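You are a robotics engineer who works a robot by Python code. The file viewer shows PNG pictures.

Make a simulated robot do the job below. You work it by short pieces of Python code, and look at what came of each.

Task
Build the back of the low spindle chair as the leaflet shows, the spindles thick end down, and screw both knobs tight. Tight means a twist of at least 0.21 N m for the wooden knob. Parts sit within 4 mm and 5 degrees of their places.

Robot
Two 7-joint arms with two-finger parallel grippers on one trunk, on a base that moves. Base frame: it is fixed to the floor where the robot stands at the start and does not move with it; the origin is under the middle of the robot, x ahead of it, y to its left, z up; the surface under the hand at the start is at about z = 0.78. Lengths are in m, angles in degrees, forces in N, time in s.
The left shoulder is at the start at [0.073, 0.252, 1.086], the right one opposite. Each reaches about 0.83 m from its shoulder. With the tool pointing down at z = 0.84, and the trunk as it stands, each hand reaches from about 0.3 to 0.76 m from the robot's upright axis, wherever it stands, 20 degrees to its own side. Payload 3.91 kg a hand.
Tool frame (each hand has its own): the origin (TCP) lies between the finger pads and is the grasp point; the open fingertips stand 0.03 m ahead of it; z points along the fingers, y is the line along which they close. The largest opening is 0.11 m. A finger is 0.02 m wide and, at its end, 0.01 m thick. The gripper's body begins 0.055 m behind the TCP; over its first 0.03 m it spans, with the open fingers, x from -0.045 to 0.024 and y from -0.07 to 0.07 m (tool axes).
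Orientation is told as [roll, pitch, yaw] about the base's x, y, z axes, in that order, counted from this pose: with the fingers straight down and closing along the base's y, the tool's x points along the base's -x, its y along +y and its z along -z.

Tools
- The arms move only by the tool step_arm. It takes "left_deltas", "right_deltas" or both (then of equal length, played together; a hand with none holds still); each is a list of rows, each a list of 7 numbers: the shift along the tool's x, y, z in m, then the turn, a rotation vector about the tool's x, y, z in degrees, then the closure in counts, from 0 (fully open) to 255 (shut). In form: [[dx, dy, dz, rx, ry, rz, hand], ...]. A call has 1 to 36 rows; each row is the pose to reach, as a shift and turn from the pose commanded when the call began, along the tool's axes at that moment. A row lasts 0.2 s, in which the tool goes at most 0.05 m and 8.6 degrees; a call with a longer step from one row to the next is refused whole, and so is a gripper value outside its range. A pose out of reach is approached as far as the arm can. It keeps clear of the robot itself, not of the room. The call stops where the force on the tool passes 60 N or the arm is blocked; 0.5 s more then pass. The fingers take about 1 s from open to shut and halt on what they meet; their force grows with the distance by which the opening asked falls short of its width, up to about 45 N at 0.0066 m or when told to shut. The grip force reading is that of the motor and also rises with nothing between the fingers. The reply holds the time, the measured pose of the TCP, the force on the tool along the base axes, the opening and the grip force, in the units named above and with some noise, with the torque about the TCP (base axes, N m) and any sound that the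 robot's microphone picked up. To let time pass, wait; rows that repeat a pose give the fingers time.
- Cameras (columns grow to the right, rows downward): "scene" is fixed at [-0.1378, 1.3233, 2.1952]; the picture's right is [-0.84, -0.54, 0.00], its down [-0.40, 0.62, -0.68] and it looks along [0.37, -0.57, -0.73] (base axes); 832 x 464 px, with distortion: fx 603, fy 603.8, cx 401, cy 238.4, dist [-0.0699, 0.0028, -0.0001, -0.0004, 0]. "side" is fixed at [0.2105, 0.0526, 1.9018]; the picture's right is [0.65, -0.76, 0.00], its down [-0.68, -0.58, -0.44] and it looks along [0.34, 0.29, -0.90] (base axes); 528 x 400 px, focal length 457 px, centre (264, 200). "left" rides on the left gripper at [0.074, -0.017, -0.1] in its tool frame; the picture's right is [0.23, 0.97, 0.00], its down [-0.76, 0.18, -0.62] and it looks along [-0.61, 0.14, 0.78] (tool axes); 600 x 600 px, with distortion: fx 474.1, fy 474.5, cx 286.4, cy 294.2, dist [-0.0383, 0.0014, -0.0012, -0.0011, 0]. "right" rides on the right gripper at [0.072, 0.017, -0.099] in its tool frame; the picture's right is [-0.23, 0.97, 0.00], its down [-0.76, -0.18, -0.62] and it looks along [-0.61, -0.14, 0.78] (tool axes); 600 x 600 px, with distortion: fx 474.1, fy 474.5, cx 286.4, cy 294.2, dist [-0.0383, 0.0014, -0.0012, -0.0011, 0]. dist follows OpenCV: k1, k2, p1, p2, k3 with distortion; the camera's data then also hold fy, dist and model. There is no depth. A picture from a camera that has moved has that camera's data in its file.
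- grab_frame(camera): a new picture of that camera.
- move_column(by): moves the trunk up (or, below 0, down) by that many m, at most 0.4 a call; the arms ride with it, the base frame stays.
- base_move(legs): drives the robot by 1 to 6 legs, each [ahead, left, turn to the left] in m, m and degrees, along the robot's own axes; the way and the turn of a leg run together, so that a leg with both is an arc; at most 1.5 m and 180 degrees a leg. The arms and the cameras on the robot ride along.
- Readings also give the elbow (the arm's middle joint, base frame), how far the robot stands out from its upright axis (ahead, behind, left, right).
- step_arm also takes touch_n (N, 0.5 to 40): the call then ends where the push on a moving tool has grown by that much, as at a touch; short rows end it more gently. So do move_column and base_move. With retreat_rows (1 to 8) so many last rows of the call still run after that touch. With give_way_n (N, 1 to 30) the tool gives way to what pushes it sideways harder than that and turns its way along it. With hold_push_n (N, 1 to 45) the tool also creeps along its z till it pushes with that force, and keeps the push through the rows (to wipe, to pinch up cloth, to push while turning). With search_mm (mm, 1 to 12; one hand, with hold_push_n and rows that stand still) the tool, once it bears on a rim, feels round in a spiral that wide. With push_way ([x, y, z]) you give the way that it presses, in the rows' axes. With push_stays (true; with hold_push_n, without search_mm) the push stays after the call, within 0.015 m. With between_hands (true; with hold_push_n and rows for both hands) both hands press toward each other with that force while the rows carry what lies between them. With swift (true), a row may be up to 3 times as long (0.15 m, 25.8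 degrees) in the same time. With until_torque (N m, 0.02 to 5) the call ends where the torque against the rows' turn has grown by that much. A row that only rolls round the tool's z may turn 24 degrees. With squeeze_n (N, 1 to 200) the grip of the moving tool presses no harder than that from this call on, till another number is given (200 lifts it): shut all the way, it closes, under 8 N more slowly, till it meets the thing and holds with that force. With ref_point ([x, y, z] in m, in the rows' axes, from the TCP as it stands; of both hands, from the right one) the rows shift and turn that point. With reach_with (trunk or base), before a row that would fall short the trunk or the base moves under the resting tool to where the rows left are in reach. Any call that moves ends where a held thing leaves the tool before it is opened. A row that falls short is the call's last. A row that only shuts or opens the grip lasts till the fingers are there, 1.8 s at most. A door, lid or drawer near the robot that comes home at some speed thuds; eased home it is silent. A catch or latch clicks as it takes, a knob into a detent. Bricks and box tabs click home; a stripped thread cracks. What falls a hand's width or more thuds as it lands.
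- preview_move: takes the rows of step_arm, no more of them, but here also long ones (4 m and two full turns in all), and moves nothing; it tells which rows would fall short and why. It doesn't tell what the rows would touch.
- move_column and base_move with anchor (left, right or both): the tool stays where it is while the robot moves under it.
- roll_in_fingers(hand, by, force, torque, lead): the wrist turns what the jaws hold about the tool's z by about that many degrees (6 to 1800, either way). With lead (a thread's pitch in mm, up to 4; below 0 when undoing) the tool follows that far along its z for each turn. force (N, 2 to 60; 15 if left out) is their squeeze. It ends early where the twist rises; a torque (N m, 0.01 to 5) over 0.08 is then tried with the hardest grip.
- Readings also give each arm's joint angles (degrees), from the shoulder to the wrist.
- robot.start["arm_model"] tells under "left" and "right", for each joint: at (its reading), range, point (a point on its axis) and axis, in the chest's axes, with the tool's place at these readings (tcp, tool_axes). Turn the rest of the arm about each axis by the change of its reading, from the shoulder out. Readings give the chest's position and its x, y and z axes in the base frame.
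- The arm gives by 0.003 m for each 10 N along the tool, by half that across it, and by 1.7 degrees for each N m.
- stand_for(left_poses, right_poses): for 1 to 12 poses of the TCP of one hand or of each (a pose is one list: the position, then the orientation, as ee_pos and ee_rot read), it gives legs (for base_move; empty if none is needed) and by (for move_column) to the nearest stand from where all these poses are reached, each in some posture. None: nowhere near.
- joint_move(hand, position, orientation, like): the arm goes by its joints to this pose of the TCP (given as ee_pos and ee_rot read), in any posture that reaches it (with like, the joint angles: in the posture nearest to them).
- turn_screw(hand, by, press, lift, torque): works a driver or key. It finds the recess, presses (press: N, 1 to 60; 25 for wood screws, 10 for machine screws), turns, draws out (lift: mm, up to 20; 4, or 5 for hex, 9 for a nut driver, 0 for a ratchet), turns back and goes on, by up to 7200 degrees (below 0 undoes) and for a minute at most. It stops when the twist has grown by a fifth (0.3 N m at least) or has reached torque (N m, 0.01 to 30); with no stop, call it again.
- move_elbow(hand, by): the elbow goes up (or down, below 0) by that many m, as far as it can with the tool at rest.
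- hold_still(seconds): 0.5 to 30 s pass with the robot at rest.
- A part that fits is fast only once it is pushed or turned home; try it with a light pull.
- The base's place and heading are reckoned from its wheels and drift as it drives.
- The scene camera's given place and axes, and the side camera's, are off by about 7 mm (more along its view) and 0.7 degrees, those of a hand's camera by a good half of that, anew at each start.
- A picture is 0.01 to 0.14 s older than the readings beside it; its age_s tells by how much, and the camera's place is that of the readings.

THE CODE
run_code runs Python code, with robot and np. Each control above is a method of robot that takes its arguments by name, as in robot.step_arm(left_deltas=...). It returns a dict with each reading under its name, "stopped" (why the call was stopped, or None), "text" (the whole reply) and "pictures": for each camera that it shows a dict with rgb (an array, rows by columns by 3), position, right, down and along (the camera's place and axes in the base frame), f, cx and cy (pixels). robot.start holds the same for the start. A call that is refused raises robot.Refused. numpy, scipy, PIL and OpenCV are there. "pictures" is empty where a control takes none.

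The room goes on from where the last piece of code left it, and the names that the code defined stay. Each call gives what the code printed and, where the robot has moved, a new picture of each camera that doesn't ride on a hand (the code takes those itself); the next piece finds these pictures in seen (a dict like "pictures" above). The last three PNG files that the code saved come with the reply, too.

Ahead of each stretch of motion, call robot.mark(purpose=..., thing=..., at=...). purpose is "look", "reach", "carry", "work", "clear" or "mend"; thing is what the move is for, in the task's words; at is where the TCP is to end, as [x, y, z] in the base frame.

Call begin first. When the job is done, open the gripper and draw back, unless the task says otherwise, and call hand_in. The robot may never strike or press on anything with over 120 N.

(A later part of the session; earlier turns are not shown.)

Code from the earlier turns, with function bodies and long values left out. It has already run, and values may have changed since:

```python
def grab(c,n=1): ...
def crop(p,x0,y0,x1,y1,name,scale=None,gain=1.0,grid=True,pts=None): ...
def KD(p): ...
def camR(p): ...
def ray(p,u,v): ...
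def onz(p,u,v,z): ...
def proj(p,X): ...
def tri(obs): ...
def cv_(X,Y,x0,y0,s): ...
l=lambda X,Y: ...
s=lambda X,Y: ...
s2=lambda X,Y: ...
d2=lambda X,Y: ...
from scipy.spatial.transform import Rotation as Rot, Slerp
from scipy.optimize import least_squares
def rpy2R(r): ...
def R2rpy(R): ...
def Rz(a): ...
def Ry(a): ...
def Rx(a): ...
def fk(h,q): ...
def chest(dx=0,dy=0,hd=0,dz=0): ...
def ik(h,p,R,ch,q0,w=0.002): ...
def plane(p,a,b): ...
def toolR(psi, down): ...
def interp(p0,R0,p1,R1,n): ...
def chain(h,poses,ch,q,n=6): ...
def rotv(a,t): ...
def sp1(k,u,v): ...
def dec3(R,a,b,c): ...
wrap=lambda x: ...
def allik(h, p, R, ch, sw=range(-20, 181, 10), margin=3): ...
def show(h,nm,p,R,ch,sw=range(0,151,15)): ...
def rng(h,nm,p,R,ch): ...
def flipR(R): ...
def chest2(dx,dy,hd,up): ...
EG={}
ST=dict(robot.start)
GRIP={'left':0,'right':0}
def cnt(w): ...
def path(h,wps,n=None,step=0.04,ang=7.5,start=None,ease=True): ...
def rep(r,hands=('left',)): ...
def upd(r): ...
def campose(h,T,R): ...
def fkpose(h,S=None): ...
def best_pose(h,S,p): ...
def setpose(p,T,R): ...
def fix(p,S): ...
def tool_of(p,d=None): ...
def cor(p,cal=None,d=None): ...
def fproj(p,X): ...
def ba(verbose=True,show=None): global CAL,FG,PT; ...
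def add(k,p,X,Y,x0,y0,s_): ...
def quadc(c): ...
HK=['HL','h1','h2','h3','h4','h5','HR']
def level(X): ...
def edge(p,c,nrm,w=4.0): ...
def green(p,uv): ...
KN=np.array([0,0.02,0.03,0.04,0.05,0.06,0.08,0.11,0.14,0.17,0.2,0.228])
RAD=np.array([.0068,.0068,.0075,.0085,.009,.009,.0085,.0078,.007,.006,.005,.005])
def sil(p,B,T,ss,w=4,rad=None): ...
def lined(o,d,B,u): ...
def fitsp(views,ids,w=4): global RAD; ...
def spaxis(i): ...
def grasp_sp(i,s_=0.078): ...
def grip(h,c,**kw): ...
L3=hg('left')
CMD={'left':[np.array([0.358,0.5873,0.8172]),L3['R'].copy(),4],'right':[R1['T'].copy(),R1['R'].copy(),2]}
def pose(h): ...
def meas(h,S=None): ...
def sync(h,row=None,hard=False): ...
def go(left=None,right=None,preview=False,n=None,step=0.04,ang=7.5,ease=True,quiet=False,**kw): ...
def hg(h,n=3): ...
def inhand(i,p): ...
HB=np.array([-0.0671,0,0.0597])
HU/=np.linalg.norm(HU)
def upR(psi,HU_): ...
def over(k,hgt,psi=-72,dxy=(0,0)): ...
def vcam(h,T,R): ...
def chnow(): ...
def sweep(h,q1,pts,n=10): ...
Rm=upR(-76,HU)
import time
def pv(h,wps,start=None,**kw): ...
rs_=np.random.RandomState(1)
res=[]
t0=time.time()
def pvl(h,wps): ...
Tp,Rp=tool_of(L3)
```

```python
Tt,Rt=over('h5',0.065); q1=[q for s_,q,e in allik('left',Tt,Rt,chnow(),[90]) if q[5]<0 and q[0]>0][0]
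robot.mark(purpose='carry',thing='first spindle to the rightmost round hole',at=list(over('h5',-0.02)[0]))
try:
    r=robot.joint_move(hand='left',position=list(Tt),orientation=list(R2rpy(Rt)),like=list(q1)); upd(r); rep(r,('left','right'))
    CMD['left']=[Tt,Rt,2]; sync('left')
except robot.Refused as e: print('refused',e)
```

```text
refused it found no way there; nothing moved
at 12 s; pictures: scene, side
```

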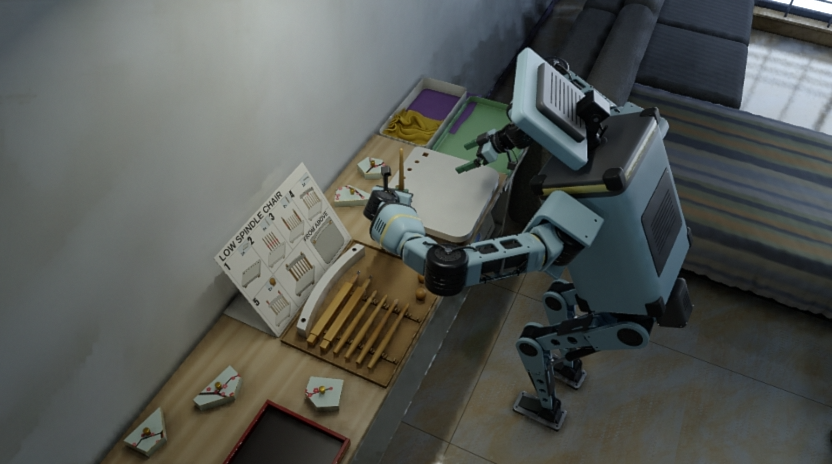

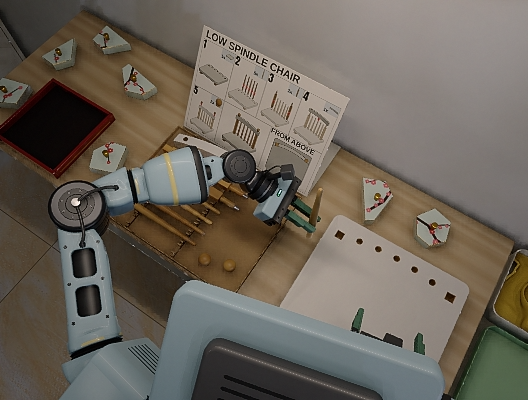

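```python
from scipy.optimize import minimize
q0=np.array(ST['left_joint angles']); c=chnow(); Th,Rh=over('h5',0.012)
def jp(q1,n=12):
    o=[]
    for t in np.linspace(0,1,n+1):
        p,R,J=fk('left',q0+(q1-q0)*t); o.append((c[1]@p+c[0],c[1]@R))
    return o
def cost(q1):
    o=jp(q1); P=np.array([x[0] for x in o]); L=np.linalg.norm(np.diff(P,axis=0),axis=1).sum()+np.linalg.norm(Th-P[-1])
    A=sum(Rot.from_matrix(o[i][1].T@o[i+1][1]).magnitude() for i in range(len(o)-1))+Rot.from_matrix(o[-1][1].T@Rh).magnitude()
    return L+0.15*A+20*max(0,0.975-P[:,2].min())**1.5+0.01*max(0,q1[1]-72)+0.01*max(0,55-q1[0])+0.01*max(0,q1[4]-150)+0.01*max(0,q1[6]-155)+0.01*max(0,q1[5]+25)+0.01*max(0,q1[3]-138)
o=minimize(cost,np.array([60,72,-40,125,110,-50,140.]),method='Powell',options=dict(maxiter=30)); qv=o.x; print(qv.round(),o.fun)
sweep('left',qv,[HB,HB+HU*0.24]); Tv,Rv=jp(qv)[-1]; print(Tv,R2rpy(Rv))
```

```text
[ 75.  72. -36. 122. 116. -53. 145.] 0.8114855382726687
0.0 tcp [0.572 0.234 0.986] [[0.576, 0.217, 0.898], [0.575, 0.217, 1.138]] wrist [0.53 0.39 1.08] el [0.26 0.53 1.13]
0.1 tcp [0.56  0.282 0.999] [[0.566, 0.272, 0.91], [0.564, 0.252, 1.149]] wrist [0.51 0.43 1.11] el [0.22 0.54 1.15]
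0.2 tcp [0.543 0.323 1.007] [[0.55, 0.318, 0.918], [0.55, 0.286, 1.156]] wrist [0.48 0.46 1.12] el [0.19 0.56 1.16]
0.3 tcp [0.525 0.355 1.01 ] [[0.532, 0.353, 0.921], [0.536, 0.316, 1.158]] wrist [0.45 0.49 1.13] el [0.16 0.57 1.16]
0.4 tcp [0.507 0.375 1.008] [[0.513, 0.371, 0.918], [0.521, 0.338, 1.156]] wrist [0.43 0.5  1.12] el [0.13 0.58 1.14]
0.5 tcp [0.492 0.38  1.001] [[0.498, 0.374, 0.912], [0.509, 0.348, 1.15]] wrist [0.41 0.51 1.11] el [0.11 0.58 1.12]
0.6 tcp [0.482 0.37  0.994] [[0.487, 0.361, 0.904], [0.499, 0.344, 1.143]] wrist [0.4 0.5 1.1] el [0.1  0.58 1.09]
0.7 tcp [0.476 0.347 0.988] [[0.481, 0.334, 0.899], [0.493, 0.327, 1.139]] wrist [0.4  0.49 1.09] el [0.11 0.58 1.07]
0.8 tcp [0.472 0.313 0.986] [[0.477, 0.297, 0.898], [0.487, 0.296, 1.138]] wrist [0.4  0.46 1.08] el [0.12 0.58 1.04]
0.9 tcp [0.468 0.27  0.99 ] [[0.473, 0.252, 0.902], [0.479, 0.255, 1.142]] wrist [0.41 0.42 1.09] el [0.14 0.57 1.03]
1.0 tcp [0.46  0.223 0.998] [[0.466, 0.206, 0.91], [0.466, 0.206, 1.15]] wrist [0.41 0.38 1.09] el [0.17 0.56 1.02]
[0.4603 0.223  0.9982] [ -0.0009  59.9376 108.001 ]
at 12 s; pictures: none, as the robot has not moved
```

```python
Rv=upR(-72,HU)
try:
    r=robot.joint_move(hand='left',position=list(Tv),orientation=list(R2rpy(Rv)),like=list(qv)); upd(r); rep(r,('left',))
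    CMD['left']=[Tv.copy(),Rv,2]; sync('left')
    Wn=[([0.62,0.11,0.975],Rv),over('h5',0.012)]
    r=go(left=Wn,preview=True)
    if 'every row' in r['text']:
        r=go(left=Wn); L5=hg('left'); R2=hg('right')
        T,R=tool_of(L5); print('end',T+R@HB,'hole',PT['h5'])
        crop(L5,0,0,600,420,'a.png',scale=3,pts=list(fproj(cor(L5),np.array([PT['h5'],PT['HR'],T+R@HB]))))
        crop(R2,50,50,350,400,'b.png',scale=4,pts=list(fproj(cor(R2),np.array([PT[k] for k in HK]+[T+R@(HB+HU*s_) for s_ in (0,0.05,0.12,0.18,0.24)]))))
except robot.Refused as e: print('refused',e)
```

```text
refused it found no way there; nothing moved
at 12 s; pictures: scene, side
```

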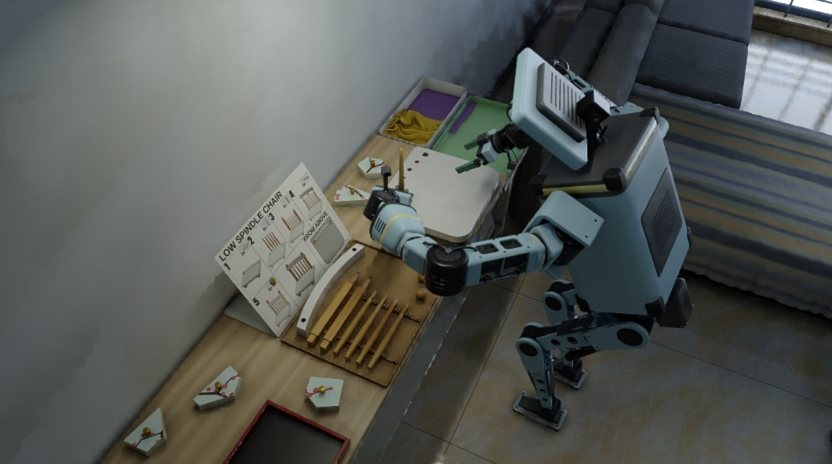

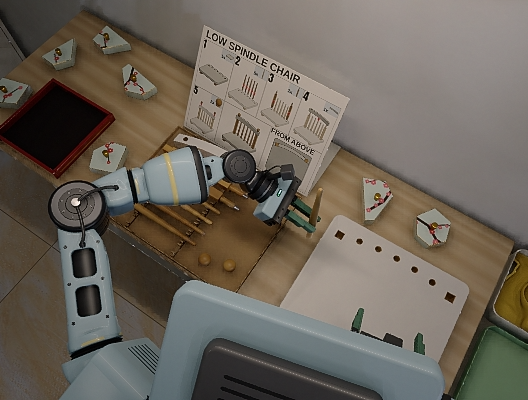

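```python
print(pv('left',[x for x in jp(qv,6)[1:]]+[([0.62,0.11,0.975],Rv),over('h5',0.012)]))
def dev(P):
    a,b=P[0],P[-1]; t=np.clip((P-a)@(b-a)/((b-a)@(b-a)),0,1); return np.linalg.norm(P-(a+t[:,None]*(b-a)),axis=1).max()
print(dev(np.array([x[0] for x in jp(qv)])))
def cost2(q1):
    o=jp(q1); P=np.array([x[0] for x in o]); L=np.linalg.norm(np.diff(P,axis=0),axis=1).sum()+np.linalg.norm(Th-P[-1])
    A=sum(Rot.from_matrix(o[i][1].T@o[i+1][1]).magnitude() for i in range(len(o)-1))+Rot.from_matrix(o[-1][1].T@Rh).magnitude()
    return L+0.15*A+10*max(0,dev(P)-0.06)+20*max(0,0.975-P[:,2].min())**1.5+0.01*max(0,q1[1]-78)+0.01*max(0,40-q1[0])+0.01*max(0,q1[4]-150)+0.01*max(0,q1[6]-155)+0.01*max(0,q1[5]+25)+0.01*max(0,q1[3]-135)
o=minimize(cost2,np.array([45,80,-15,118,120,-50,135.]),method='Powell',options=dict(maxiter=30)); qv2=o.x; print(qv2.round(),o.fun)
sweep('left',qv2,[HB,HB+HU*0.24]); Tv2,Rv2=jp(qv2)[-1]; print(Tv2,R2rpy(Rv2),dev(np.array([x[0] for x in jp(qv2)])))
```

```text
(19, 'left hand would fall short: row 16, 17, 18, 19 (row 16: joint 2 at its end (1 is at the shoulder); short by 0.007 m and 0.0 degrees; another posture of the arm reaches the last pose; with reach_with the robot looks for a place from which the rows are in reach)')
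0.15277657976931536
[ 56.  84. -15. 118. 120. -52. 135.] 0.8389144259980026
0.0 tcp [0.572 0.234 0.986] [[0.576, 0.217, 0.898], [0.575, 0.217, 1.138]] wrist [0.53 0.39 1.08] el [0.26 0.53 1.13]
0.1 tcp [0.563 0.27  0.999] [[0.57, 0.26, 0.91], [0.565, 0.241, 1.15]] wrist [0.51 0.42 1.11] el [0.23 0.54 1.15]
0.2 tcp [0.551 0.304 1.01 ] [[0.56, 0.299, 0.921], [0.553, 0.266, 1.159]] wrist [0.49 0.44 1.12] el [0.2  0.55 1.16]
0.3 tcp [0.537 0.333 1.018] [[0.547, 0.332, 0.929], [0.54, 0.29, 1.165]] wrist [0.47 0.47 1.14] el [0.18 0.56 1.16]
0.4 tcp [0.523 0.355 1.022] [[0.533, 0.356, 0.933], [0.527, 0.31, 1.168]] wrist [0.45 0.48 1.14] el [0.15 0.57 1.16]
0.5 tcp [0.509 0.37  1.023] [[0.52, 0.372, 0.934], [0.514, 0.325, 1.169]] wrist [0.43 0.49 1.14] el [0.13 0.57 1.15]
0.6 tcp [0.497 0.377 1.021] [[0.509, 0.378, 0.932], [0.502, 0.334, 1.168]] wrist [0.41 0.5  1.14] el [0.11 0.58 1.13]
0.7 tcp [0.488 0.375 1.018] [[0.5, 0.375, 0.929], [0.492, 0.334, 1.165]] wrist [0.4  0.5  1.13] el [0.1  0.58 1.12]
0.8 tcp [0.482 0.365 1.015] [[0.495, 0.362, 0.926], [0.484, 0.327, 1.163]] wrist [0.39 0.49 1.13] el [0.1  0.58 1.1 ]
0.9 tcp [0.478 0.347 1.014] [[0.492, 0.342, 0.925], [0.478, 0.312, 1.163]] wrist [0.39 0.48 1.12] el [0.1  0.58 1.08]
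1.0 tcp [0.476 0.322 1.015] [[0.492, 0.315, 0.926], [0.471, 0.289, 1.164]] wrist [0.39 0.46 1.12] el [0.12 0.58 1.06]
[0.4757 0.3218 1.0147] [-12.9796  55.8869 106.3358] 0.06000000549959064
at 12 s; pictures: scene, side
```

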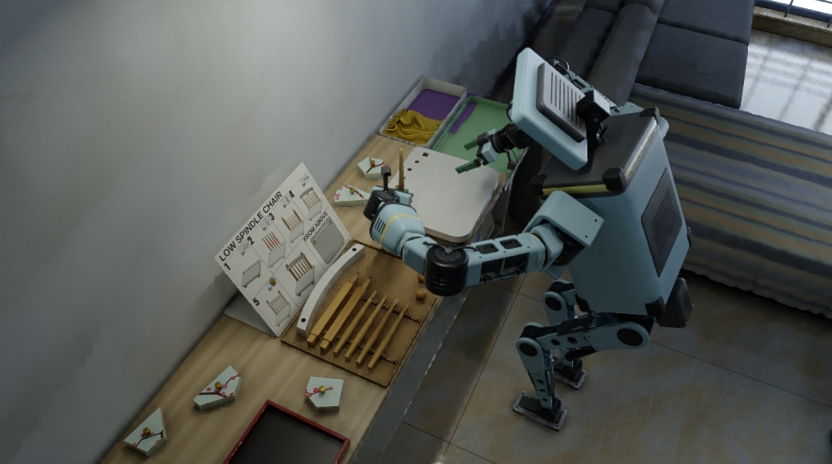

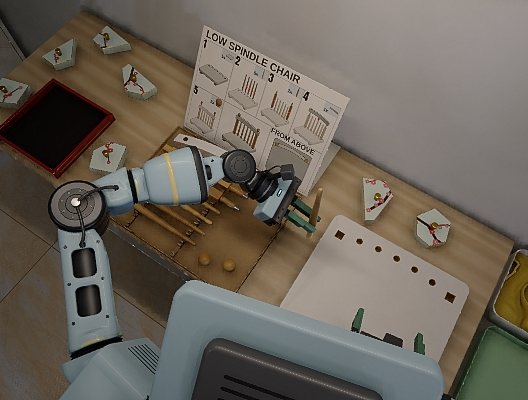

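```python
done=False
for qc in (q0+(qv-q0)*0.9,q0+(qv-q0)*0.83,qv2):
    Tc,Rc_=jp(qc)[-1]
    try:
        r=robot.joint_move(hand='left',position=[float(x) for x in Tc],orientation=[float(x) for x in R2rpy(Rc_)],like=[float(x) for x in qc]); upd(r); rep(r,('left',))
        CMD['left']=[Tc.copy(),Rc_,2]; sync('left'); done=True; break
    except robot.Refused as e: print(qc.round(),'refused',e)
if done:
    Wn=[([0.62,0.12,0.975],Rv),over('h5',0.012)]
    r=go(left=Wn,preview=True)
```

```text
[ 64.  77. -26. 120. 120. -52. 141.] refused it found no way there; nothing moved
t 17.8 stopped None
left [0.4699, 0.3014, 0.9874] [4.5, 59.2, 120.2] F [-0.1, -0.4, -0.2] T [0.03, 0.01, 0.03] w 0.0163 44.6 q [9.8, 101.1, 14.6, 117.9, 148.6, -37.2, 117.5] el [0.1246, 0.5787, 1.1386]
  read-aim [-0.7  0.5  0.5] [-0.13  0.11 -0.13]
12 rows: left hand would fall short: row 9, 10, 11, 12 (row 9: joint 2 at its end (1 is at the shoulder); short by 0.015 m and 0.0 degrees; another posture of the arm reaches the last pose; with reach_with the robot looks for a place from which the rows are in reach)
at 18 s; pictures: scene, side
```

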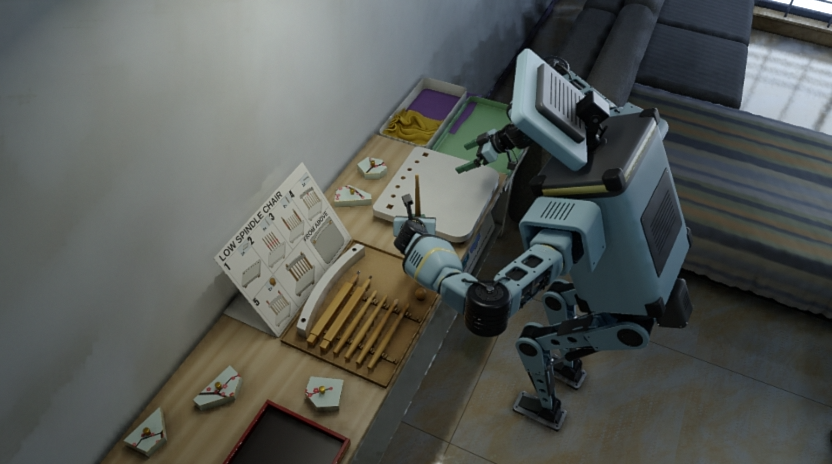

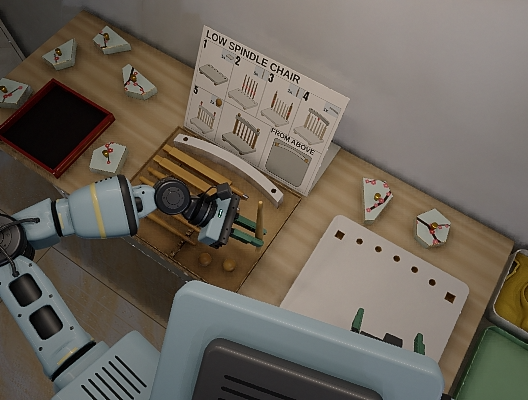

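```python
rs_=np.random.RandomState(2); res=[]; t0=time.time(); T,R=pose('left')
for i in range(150):
    wp=T+np.array([rs_.uniform(-0.08,0.02),rs_.uniform(-0.04,0.08),rs_.uniform(-0.05,0.08)]); psi=rs_.uniform(-105,-60); dn=rs_.uniform(0,35)
    n,t=pv('left',[(wp,toolR(psi,dn)),([0.62,0.12,0.975],upR(-76,HU)),over('h5',0.012,-76)])
    res.append((n,(wp-T).round(3),round(psi),round(dn),t[:50]))
    if time.time()-t0>100: break
print(len(res),time.time()-t0)
for x in sorted(res,key=lambda x:x[0]):
    if 'every' in x[4]: print(x)
```

```text
150 67.88343548774719
(14, array([-0.061, -0.032, -0.01 ]), -73, 28, 'every row is in reach')
(15, array([-0.026, -0.03 , -0.002]), -67, 14, 'every row is in reach')
(15, array([-0.021,  0.023,  0.007]), -64, 20, 'every row is in reach')
(16, array([-0.077, -0.01 , -0.041]), -60, 34, 'every row is in reach')
(16, array([-0.028,  0.003, -0.044]), -61, 15, 'every row is in reach')
(16, array([-0.069,  0.012, -0.021]), -65, 25, 'every row is in reach')
(16, array([-0.042,  0.   ,  0.074]), -74, 19, 'every row is in reach')
(16, array([-0.024,  0.049, -0.021]), -63, 23, 'every row is in reach')
(16, array([-0.074,  0.005,  0.006]), -61, 24, 'every row is in reach')
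(17, array([-0.047,  0.018,  0.047]), -66, 15, 'every row is in reach')
(17, array([-0.041,  0.071,  0.024]), -64, 25, 'every row is in reach')
(17, array([-0.011,  0.078, -0.018]), -69, 27, 'every row is in reach')
(17, array([-0.02 ,  0.069,  0.013]), -62, 20, 'every row is in reach')
(17, array([-0.025,  0.049, -0.002]), -74, 20, 'every row is in reach')
(17, array([-0.048, -0.012,  0.071]), -69, 12, 'every row is in reach')
(17, array([-0.075,  0.032,  0.013]), -78, 27, 'every row is in reach')
(18, array([-0.063,  0.017,  0.031]), -63, 11, 'every row is in reach')
(18, array([-0.042, -0.034,  0.066]), -72, 11, 'every row is in reach')
(18, array([-0.035, -0.028,  0.027]), -72, 8, 'every row is in reach')
(19, array([-0.049, -0.035,  0.046]), -75, 8, 'every row is in reach')
(19, array([-0.054,  0.07 ,  0.005]), -81, 21, 'every row is in reach')
(19, array([-0.071,  0.027, -0.026]), -82, 21, 'every row is in reach')
(20, array([-0.039,  0.002,  0.022]), -61, 4, 'every row is in reach')
(20, array([-0.073, -0.035,  0.001]), -75, 7, 'every row is in reach')
(20, array([-0.076, -0.01 ,  0.073]), -80, 13, 'every row is in reach')
(20, array([-0.047, -0.014, -0.007]), -62, 3, 'every row is in reach')
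(20, array([-0.046,  0.076,  0.056]), -60, 11, 'every row is in reach')
(20, array([-0.066,  0.079, -0.024]), -77, 16, 'every row is in reach')
(20, array([-0.032,  0.059,  0.064]), -63, 8, 'every row is in reach')
(20, array([ 0.007,  0.02 , -0.04 ]), -64, 2, 'every row is in reach')
(20, array([-0.058,  0.07 ,  0.007]), -62, 9, 'every row is in reach')
(21, array([-0.001,  0.062,  0.014]), -67, 3, 'every row is in reach')
(21, array([-0.058,  0.028,  0.02 ]), -83, 11, 'every row is in reach')
(21, array([-0.022,  0.042, -0.   ]), -79, 7, 'every row is in reach')
(21, array([-0.036,  0.041,  0.008]), -80, 7, 'every row is in reach')
(22, array([-0.071, -0.036, -0.004]), -78, 2, 'every row is in reach')
(22, array([-0.06 , -0.032, -0.037]), -83, 2, 'every row is in reach')
(22, array([-0.077, -0.022,  0.047]), -88, 11, 'every row is in reach')
(22, array([-0.038,  0.061, -0.024]), -68, 3, 'every row is in reach')
(22, array([-0.056,  0.052,  0.041]), -76, 4, 'every row is in reach')
(23, array([-0.026,  0.075,  0.022]), -81, 2, 'every row is in reach')
(23, array([-0.035,  0.063,  0.035]), -65, 0, 'every row is in reach')
(23, array([-0.029,  0.062,  0.071]), -84, 4, 'every row is in reach')
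(23, array([-0.079,  0.049, -0.039]), -94, 35, 'every row is in reach')
(25, array([-0.062,  0.065, -0.011]), -93, 5, 'every row is in reach')
(27, array([-0.074,  0.058, -0.032]), -94, 0, 'every row is in reach')
at 18 s; pictures: scene, side
```

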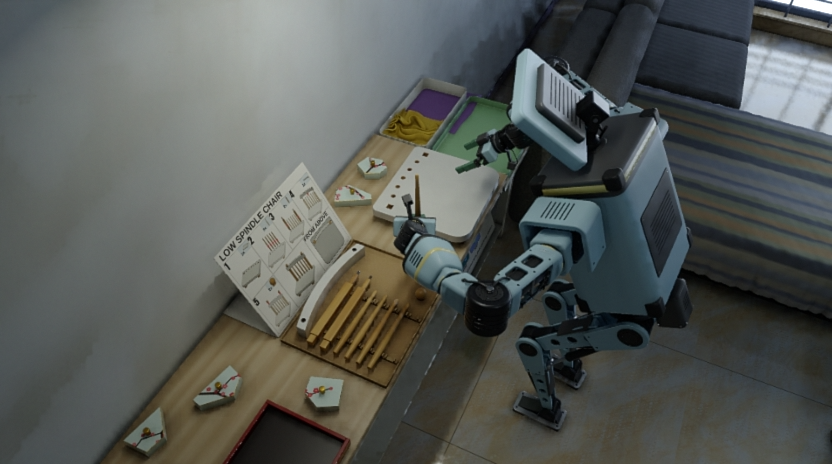

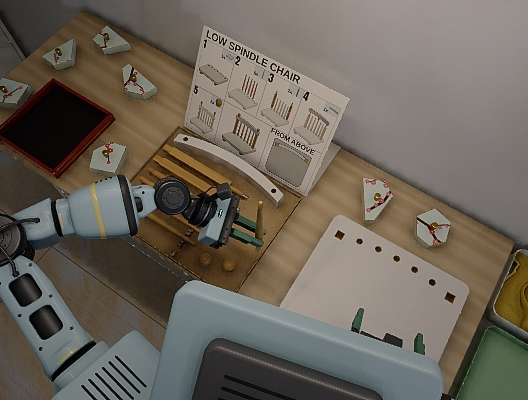

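```python
T,R=pose('left')
Wn=[(T+[-0.04,-0.005,0.0],toolR(-66,21)),([0.62,0.12,0.975],upR(-76,HU)),over('h5',0.012,-76)]
r=go(left=Wn,preview=True)
def look(k,name='a',ss=(0,0.05,0.12,0.18,0.24)):
    a=hg('left'); b=hg('right'); T,R=tool_of(a); print('end',T+R@HB,'hole',PT[k],'axis',R@HU)
    ax=[T+R@(HB+HU*s_) for s_ in ss]
    crop(a,100,0,500,400,'a.png',scale=3,pts=list(fproj(cor(a),np.array([PT[x] for x in HK[HK.index(k):]]+[T+R@HB]))))
    u=int(fproj(cor(b),PT[k])[0,0]); x0=min(max(0,u-110),380)
    crop(b,x0,20,x0+220,400,'b.png',scale=4,pts=list(fproj(cor(b),np.array([PT[x] for x in HK]+ax))))
    return a,b
if 'every row' in r['text']:
    r=go(left=Wn); L5,R2=look('h5')
```

```text
15 rows: every row is in reach
t 21.5 stopped None
left [0.6898, -0.046, 0.9389] [-0.3, 59.7, 103.7] F [0.2, -0.1, -0.5] T [0.01, -0.04, -0.04] w 0.0163 44.9 q [97.9, 5.9, -47.4, 55.2, 88.1, -60.8, 132.6] el [0.3868, 0.2642, 0.9722]
["left joints allow a turn about the tool's z of: [300.0, -40.0]"]
  read-aim [-2.5  1.1 -0. ] [ 0.26 -0.09 -0.02]
end [ 0.6951 -0.0643  0.8507] hole [ 0.6962 -0.0649  0.8387] axis [-0.0007 -0.0019  1.    ]
at 21 s; pictures: scene, side, a.png, b.png
```

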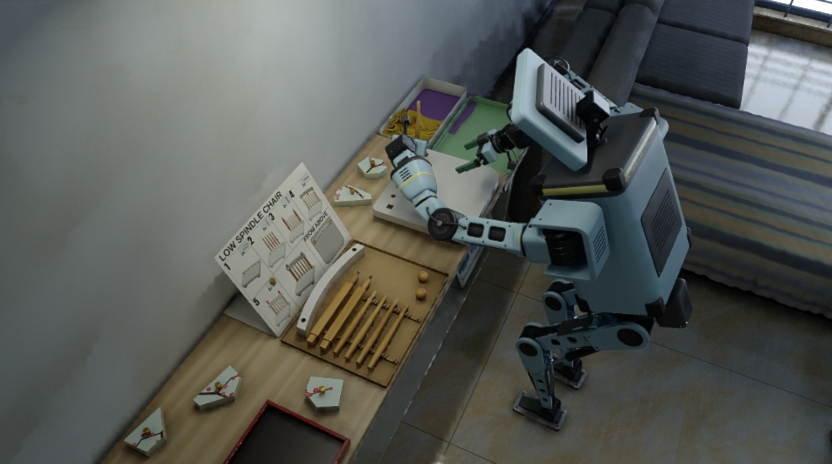

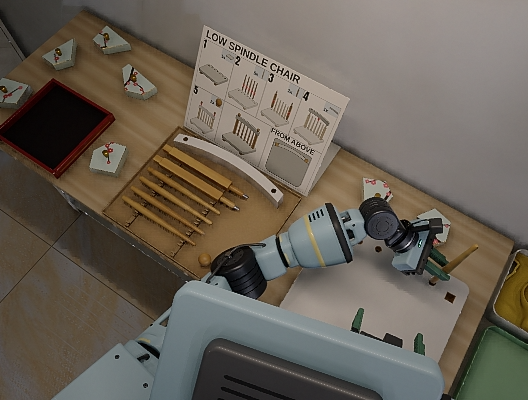

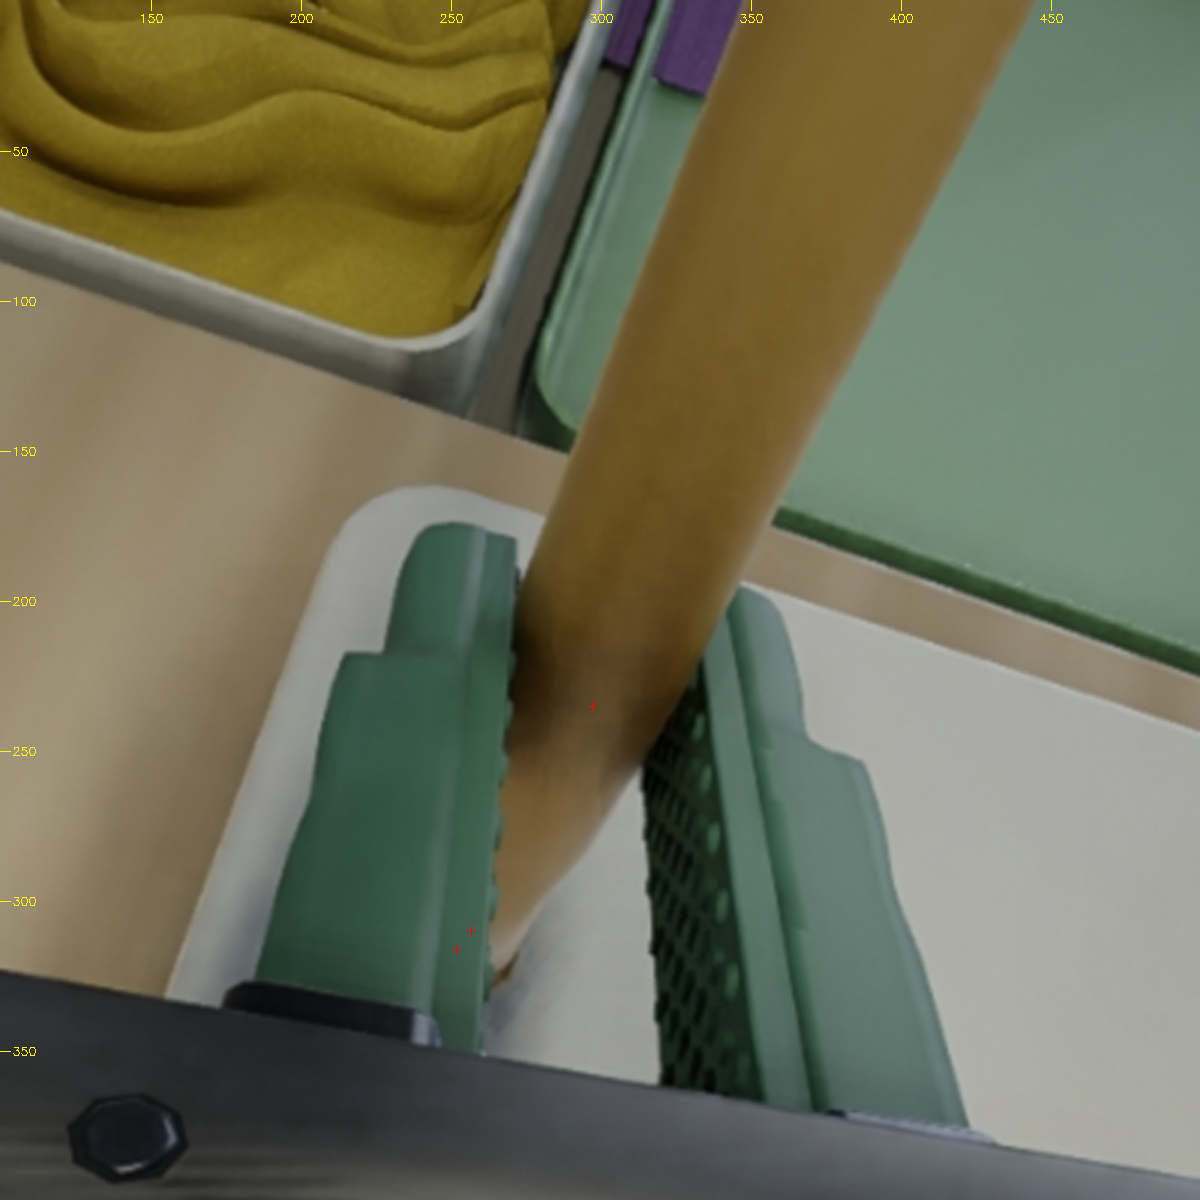

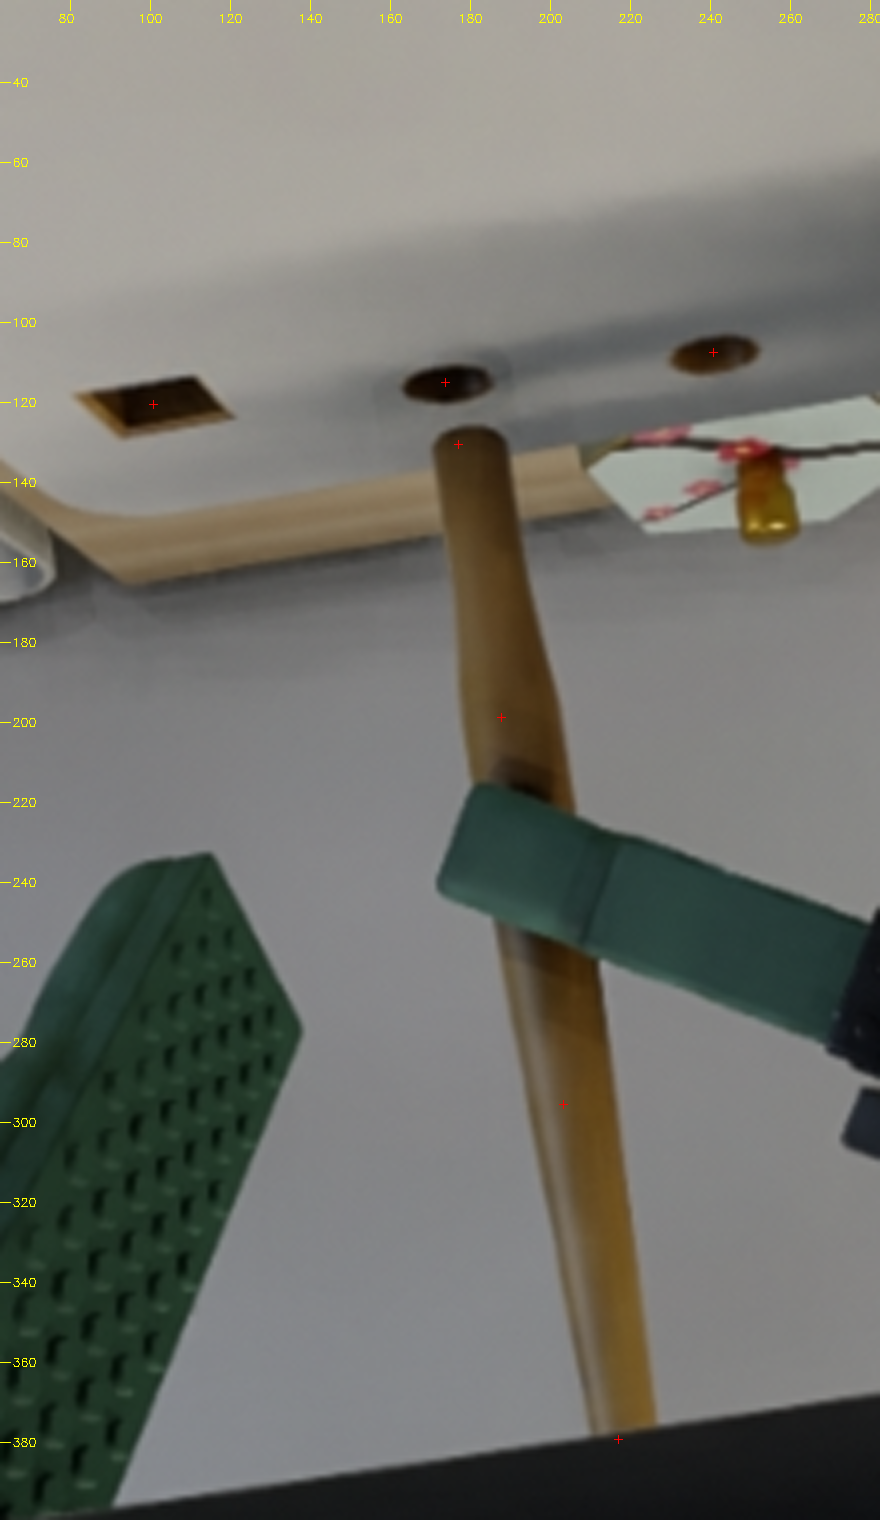

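```python
def silfit(p,B,u,ss,w=6,radf=None):
    """lateral offset (along n) of a turned part's axis against the guess, at s=0 and as a slope"""
    q=cor(p); n=np.cross(u,B-q['position']); n/=np.linalg.norm(n); a=np.zeros(2)
    for it,ww in enumerate((w,3,2.5)):
        B1=B+n*a[0]; u1=u+n*a[1]; u1/=np.linalg.norm(u1)
        pts=sil(p,B1,B1+u1*0.24,ss,ww,radf); D={}
        for _,e,sg,s_ in pts: D.setdefault(round(s_,4),{})[sg]=lined(*ray(q,*e),B1,u1)[0]
        S=np.array([(s_,(v[1]+v[-1])/2,v[1]-v[-1]) for s_,v in D.items() if len(v)==2])
        rr=np.array([(np.interp(s_,KN,RAD) if radf is None else radf(s_)) for s_ in S[:,0]]); ok=np.abs(S[:,2]-2*rr)<0.0025; S=S[ok]
        o=least_squares(lambda x:(x[0]+x[1]*S[:,0]-S[:,1])*1000,[0,0],loss='cauchy',f_scale=0.2); a+=o.x
    return n,a,len(S),np.median(np.abs(o.fun))
SS=np.r_[np.arange(0.006,0.056,0.003),np.arange(0.10,0.23,0.005)]
T,R=tool_of(L5); B=T+R@HB; u=R@HU
n,a,N,md=silfit(R2,B,u,SS); print(n,a[0]*1000,np.degrees(a[1]),N,md)
circ=lambda C,r,m=24:np.array([C+r*np.array([np.cos(t),np.sin(t),0]) for t in np.linspace(0,2*np.pi,m,endpoint=False)])
crop(L5,230,280,310,360,'a.png',scale=12,gain=1.3,pts=list(fproj(cor(L5),np.r_[circ(PT['h5'],0.0083),circ(B+u*0.001,0.007,12)])))
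fp=[T+R@np.array([x,y,0.03]) for x in (-.0095,.0095) for y in (0.009,0.018)]
crop(R2,140,95,240,265,'b.png',scale=8,gain=1.3,pts=list(fproj(cor(R2),np.r_[fp,circ(PT['h5'],0.0083,12),circ(B+n*a[0]+u*0.001,0.007,12)])))
print(ST['left_ee_pos'],fkpose('left')[0],L5['raw']['position']-R@EG['left'][0],CMD['left'][0],ST['chest position'])
```

```text
[0.0312 0.9995 0.0019] 1.8061032188294697 0.4725684493847364 6 0.04277827200024639
[0.6898, -0.046, 0.9389] [ 0.6881 -0.0468  0.9382] [ 0.6892 -0.0471  0.9389] [ 0.6912 -0.0471  0.9387] [0.0546, -0.0003, 1.0936]
at 21 s; pictures: a.png, b.png
```

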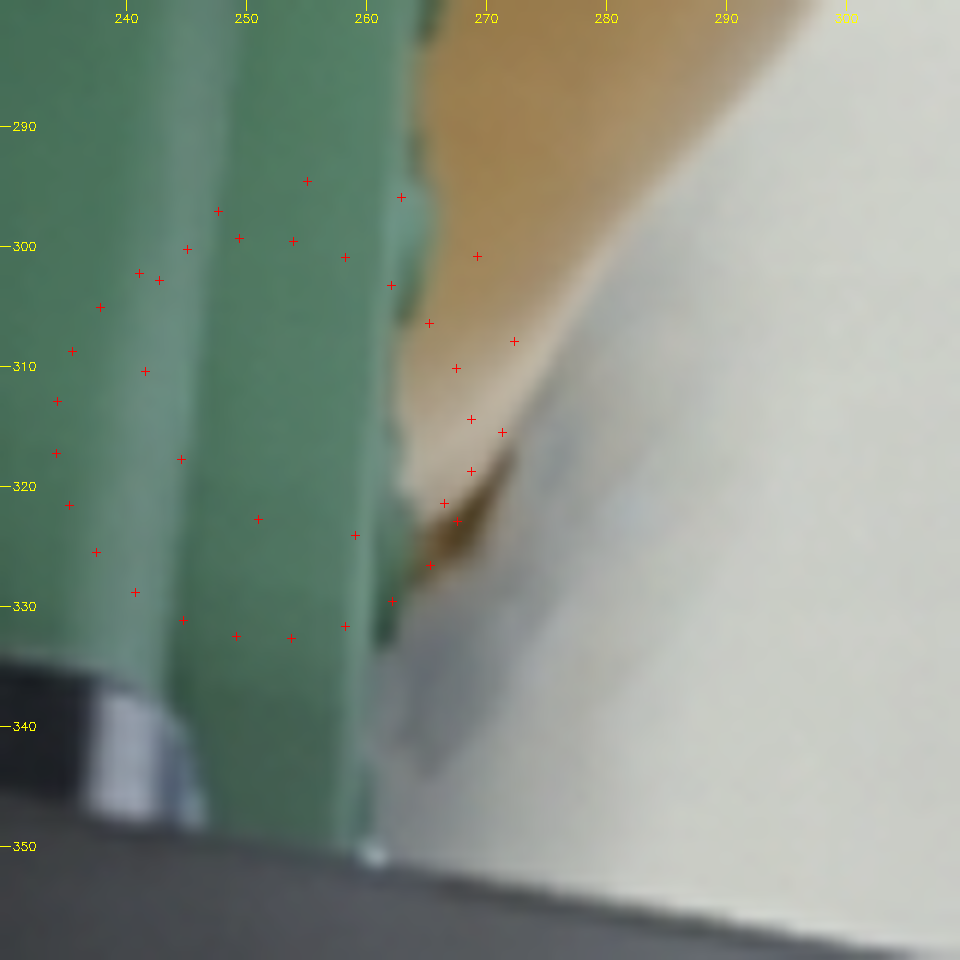

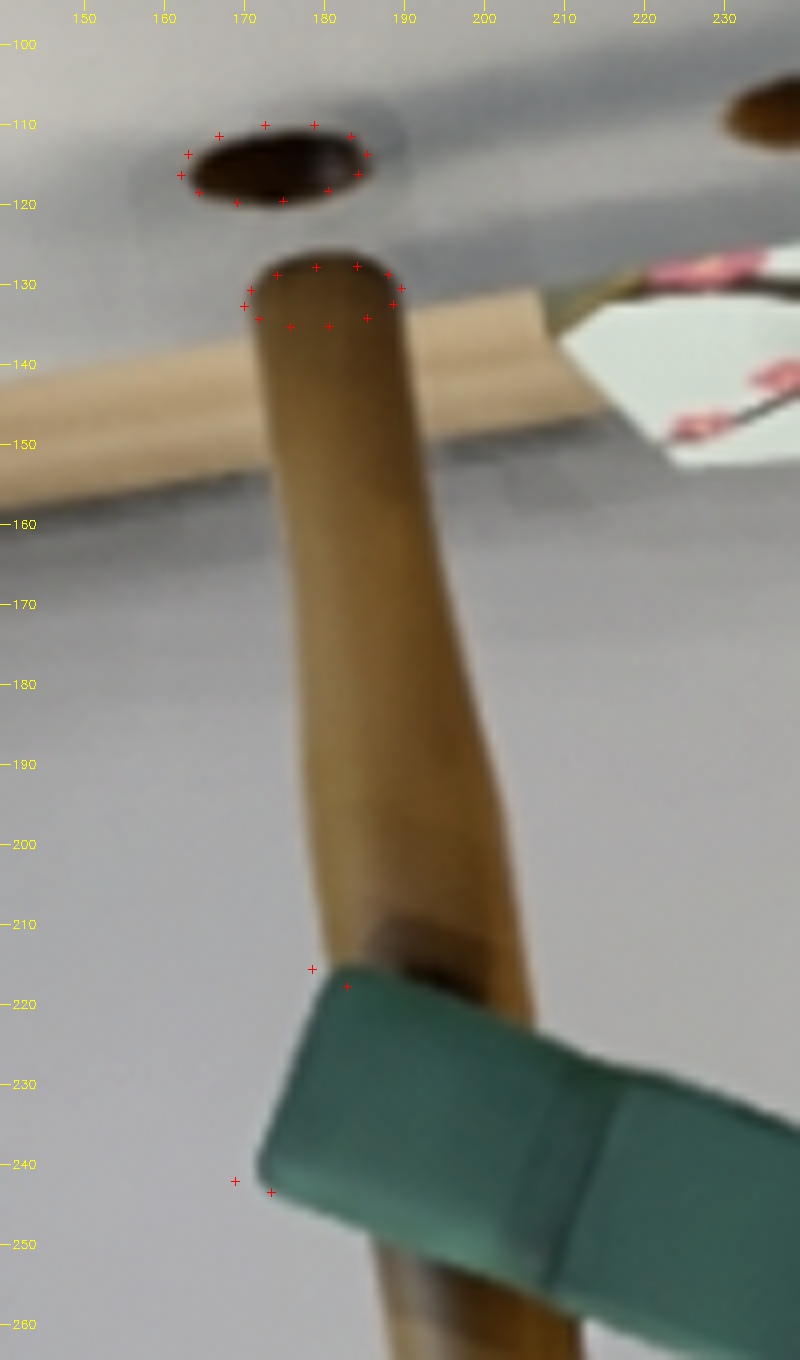

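```python
def green(p,uv):
    u,v=int(round(uv[0])),int(round(uv[1]))
    if not(6<u<593 and 6<v<593): return True
    a=p['rgb'][v-5:v+6,u-5:u+6].astype(int); return ((a[...,1]>a[...,0]+8)|(a.max(2)<22)).mean()>0.1
n,a,N,md=silfit(R2,B,u,SS); print(n,a[0]*1000,np.degrees(a[1]),N,md)
E_=B+n*a[0]; off=(PT['h5']-E_)@n+0.0002; print('shift',off)
T,R=pose('left')
def rows_rel(h,offs,g=None):
    T,R=pose(h); return [list(R.T@np.array(o,float))+[0,0,0,GRIP[h] if g is None else g] for o in offs]
def step(h,rows,hard=None,**kw):
    r=robot.step_arm(**{h+'_deltas':rows},**kw); upd(r); rep(r,(h,)); GRIP[h]=rows[-1][6]
    sync(h,rows[-1],hard=(r['stopped'] is not None or 'hold_push_n' in kw or 'give_way_n' in kw) if hard is None else hard); return r
sh=n*off; sh[2]=0
r=step('left',rows_rel('left',[sh+[0,0,-z] for z in np.arange(0.004,0.045,0.004)]),touch_n=8)
T,R=meas('left'); print('depth',PT['h5'][2]-(T+R@HB)[2])
b=hg('right'); crop(b,60,20,280,400,'b.png',scale=4)
```

```text
[0.0312 0.9995 0.0019] 1.9506456648973332 -0.21654526980596578 34 0.0586077629720931
shift -0.002346372402475927
t 23.2 stopped stopped in row 6 (left hand): the force on the tool changed by as much as was asked; the commanded pose now lies on the row's line, as far along as the tool got
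left [0.6909, -0.0501, 0.9263] [0.2, 59.4, 104.1] F [-3.1, 1.4, 0.4] T [0.13, 0.17, -0.03] w 0.0163 45.0 q [97.2, 4.9, -47.2, 53.3, 87.8, -60.5, 130.9] el [0.3887, 0.2586, 0.9699]
["left joints allow a turn about the tool's z of: [300.0, -40.0]", "stopped in row 6 (left hand): the force on the tool changed by as much as was asked; the commanded pose now lies on the row's line, as far along as the tool got"]
depth 0.0009948307595785133
at 23 s; pictures: scene, side, b.png
```

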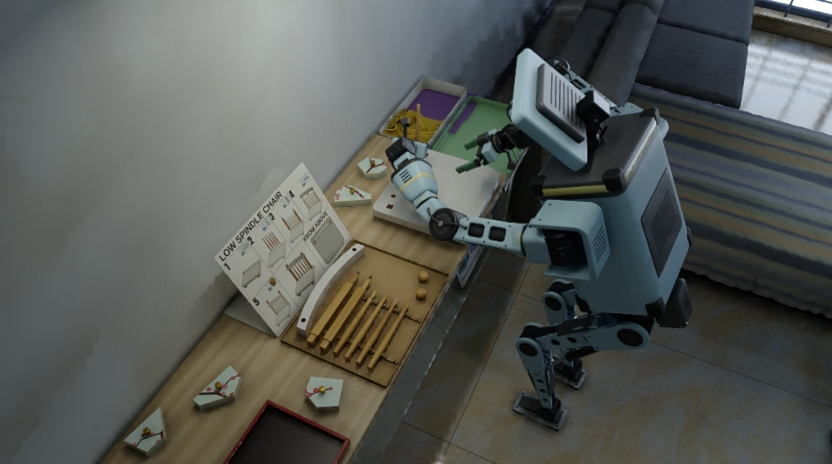

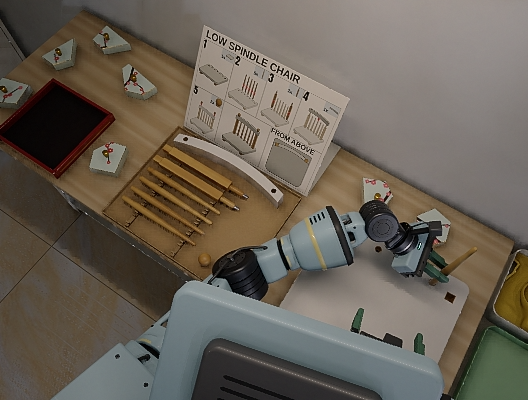

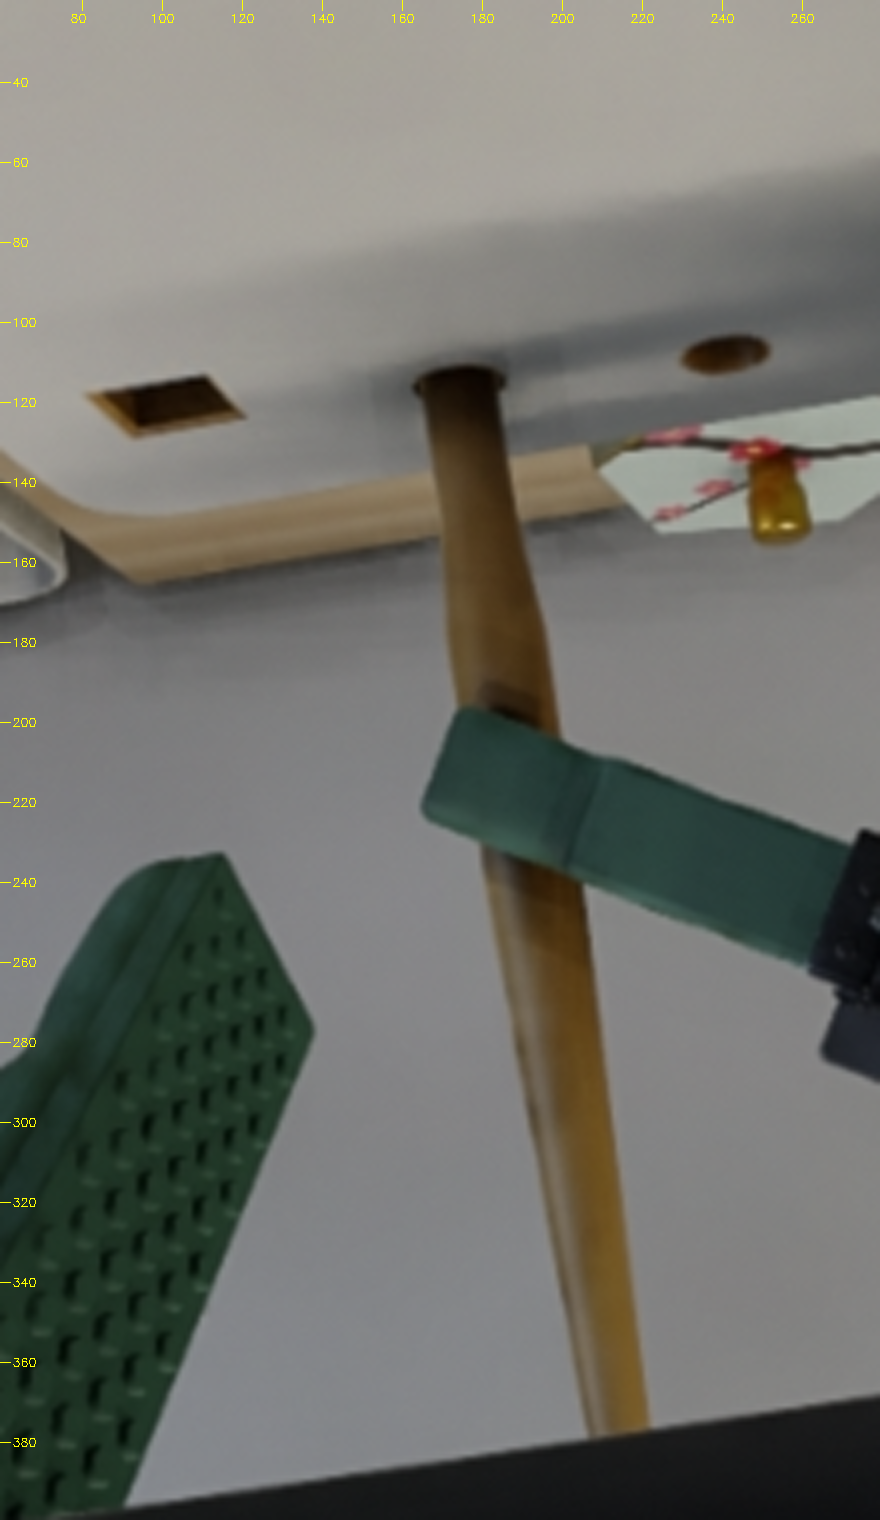

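```python
robot.mark(purpose='work',thing='press the first spindle home',at=list(over('h5',-0.02,-76)[0]))
sh=np.array([-0.0011,0.0004,0])
r=step('left',rows_rel('left',[sh+[0,0,-z] for z in np.arange(0.001,0.034,0.004)]),touch_n=15)
T,R=meas('left'); print('depth',PT['h5'][2]-(T+R@HB)[2],T+R@HB)
b=hg('right'); crop(b,60,20,280,400,'b.png',scale=4)
```

```text
t 25.7 stopped stopped in row 9 (left hand): the force on the tool changed by as much as was asked; the commanded pose now lies on the row's line, as far along as the tool got
left [0.6918, -0.0488, 0.9054] [-0.1, 59.9, 103.9] F [-1.7, 1.4, 1.6] T [0.05, 0.01, -0.01] w 0.0163 45.1 q [95.0, 4.5, -46.4, 52.4, 87.6, -59.4, 128.3] el [0.3836, 0.2589, 0.9575]
["left joints allow a turn about the tool's z of: [300.0, -40.0]", "stopped in row 9 (left hand): the force on the tool changed by as much as was asked; the commanded pose now lies on the row's line, as far along as the tool got"]
depth 0.021814189487797675 [ 0.6953 -0.0665  0.8169]
at 26 s; pictures: scene, side, b.png
```

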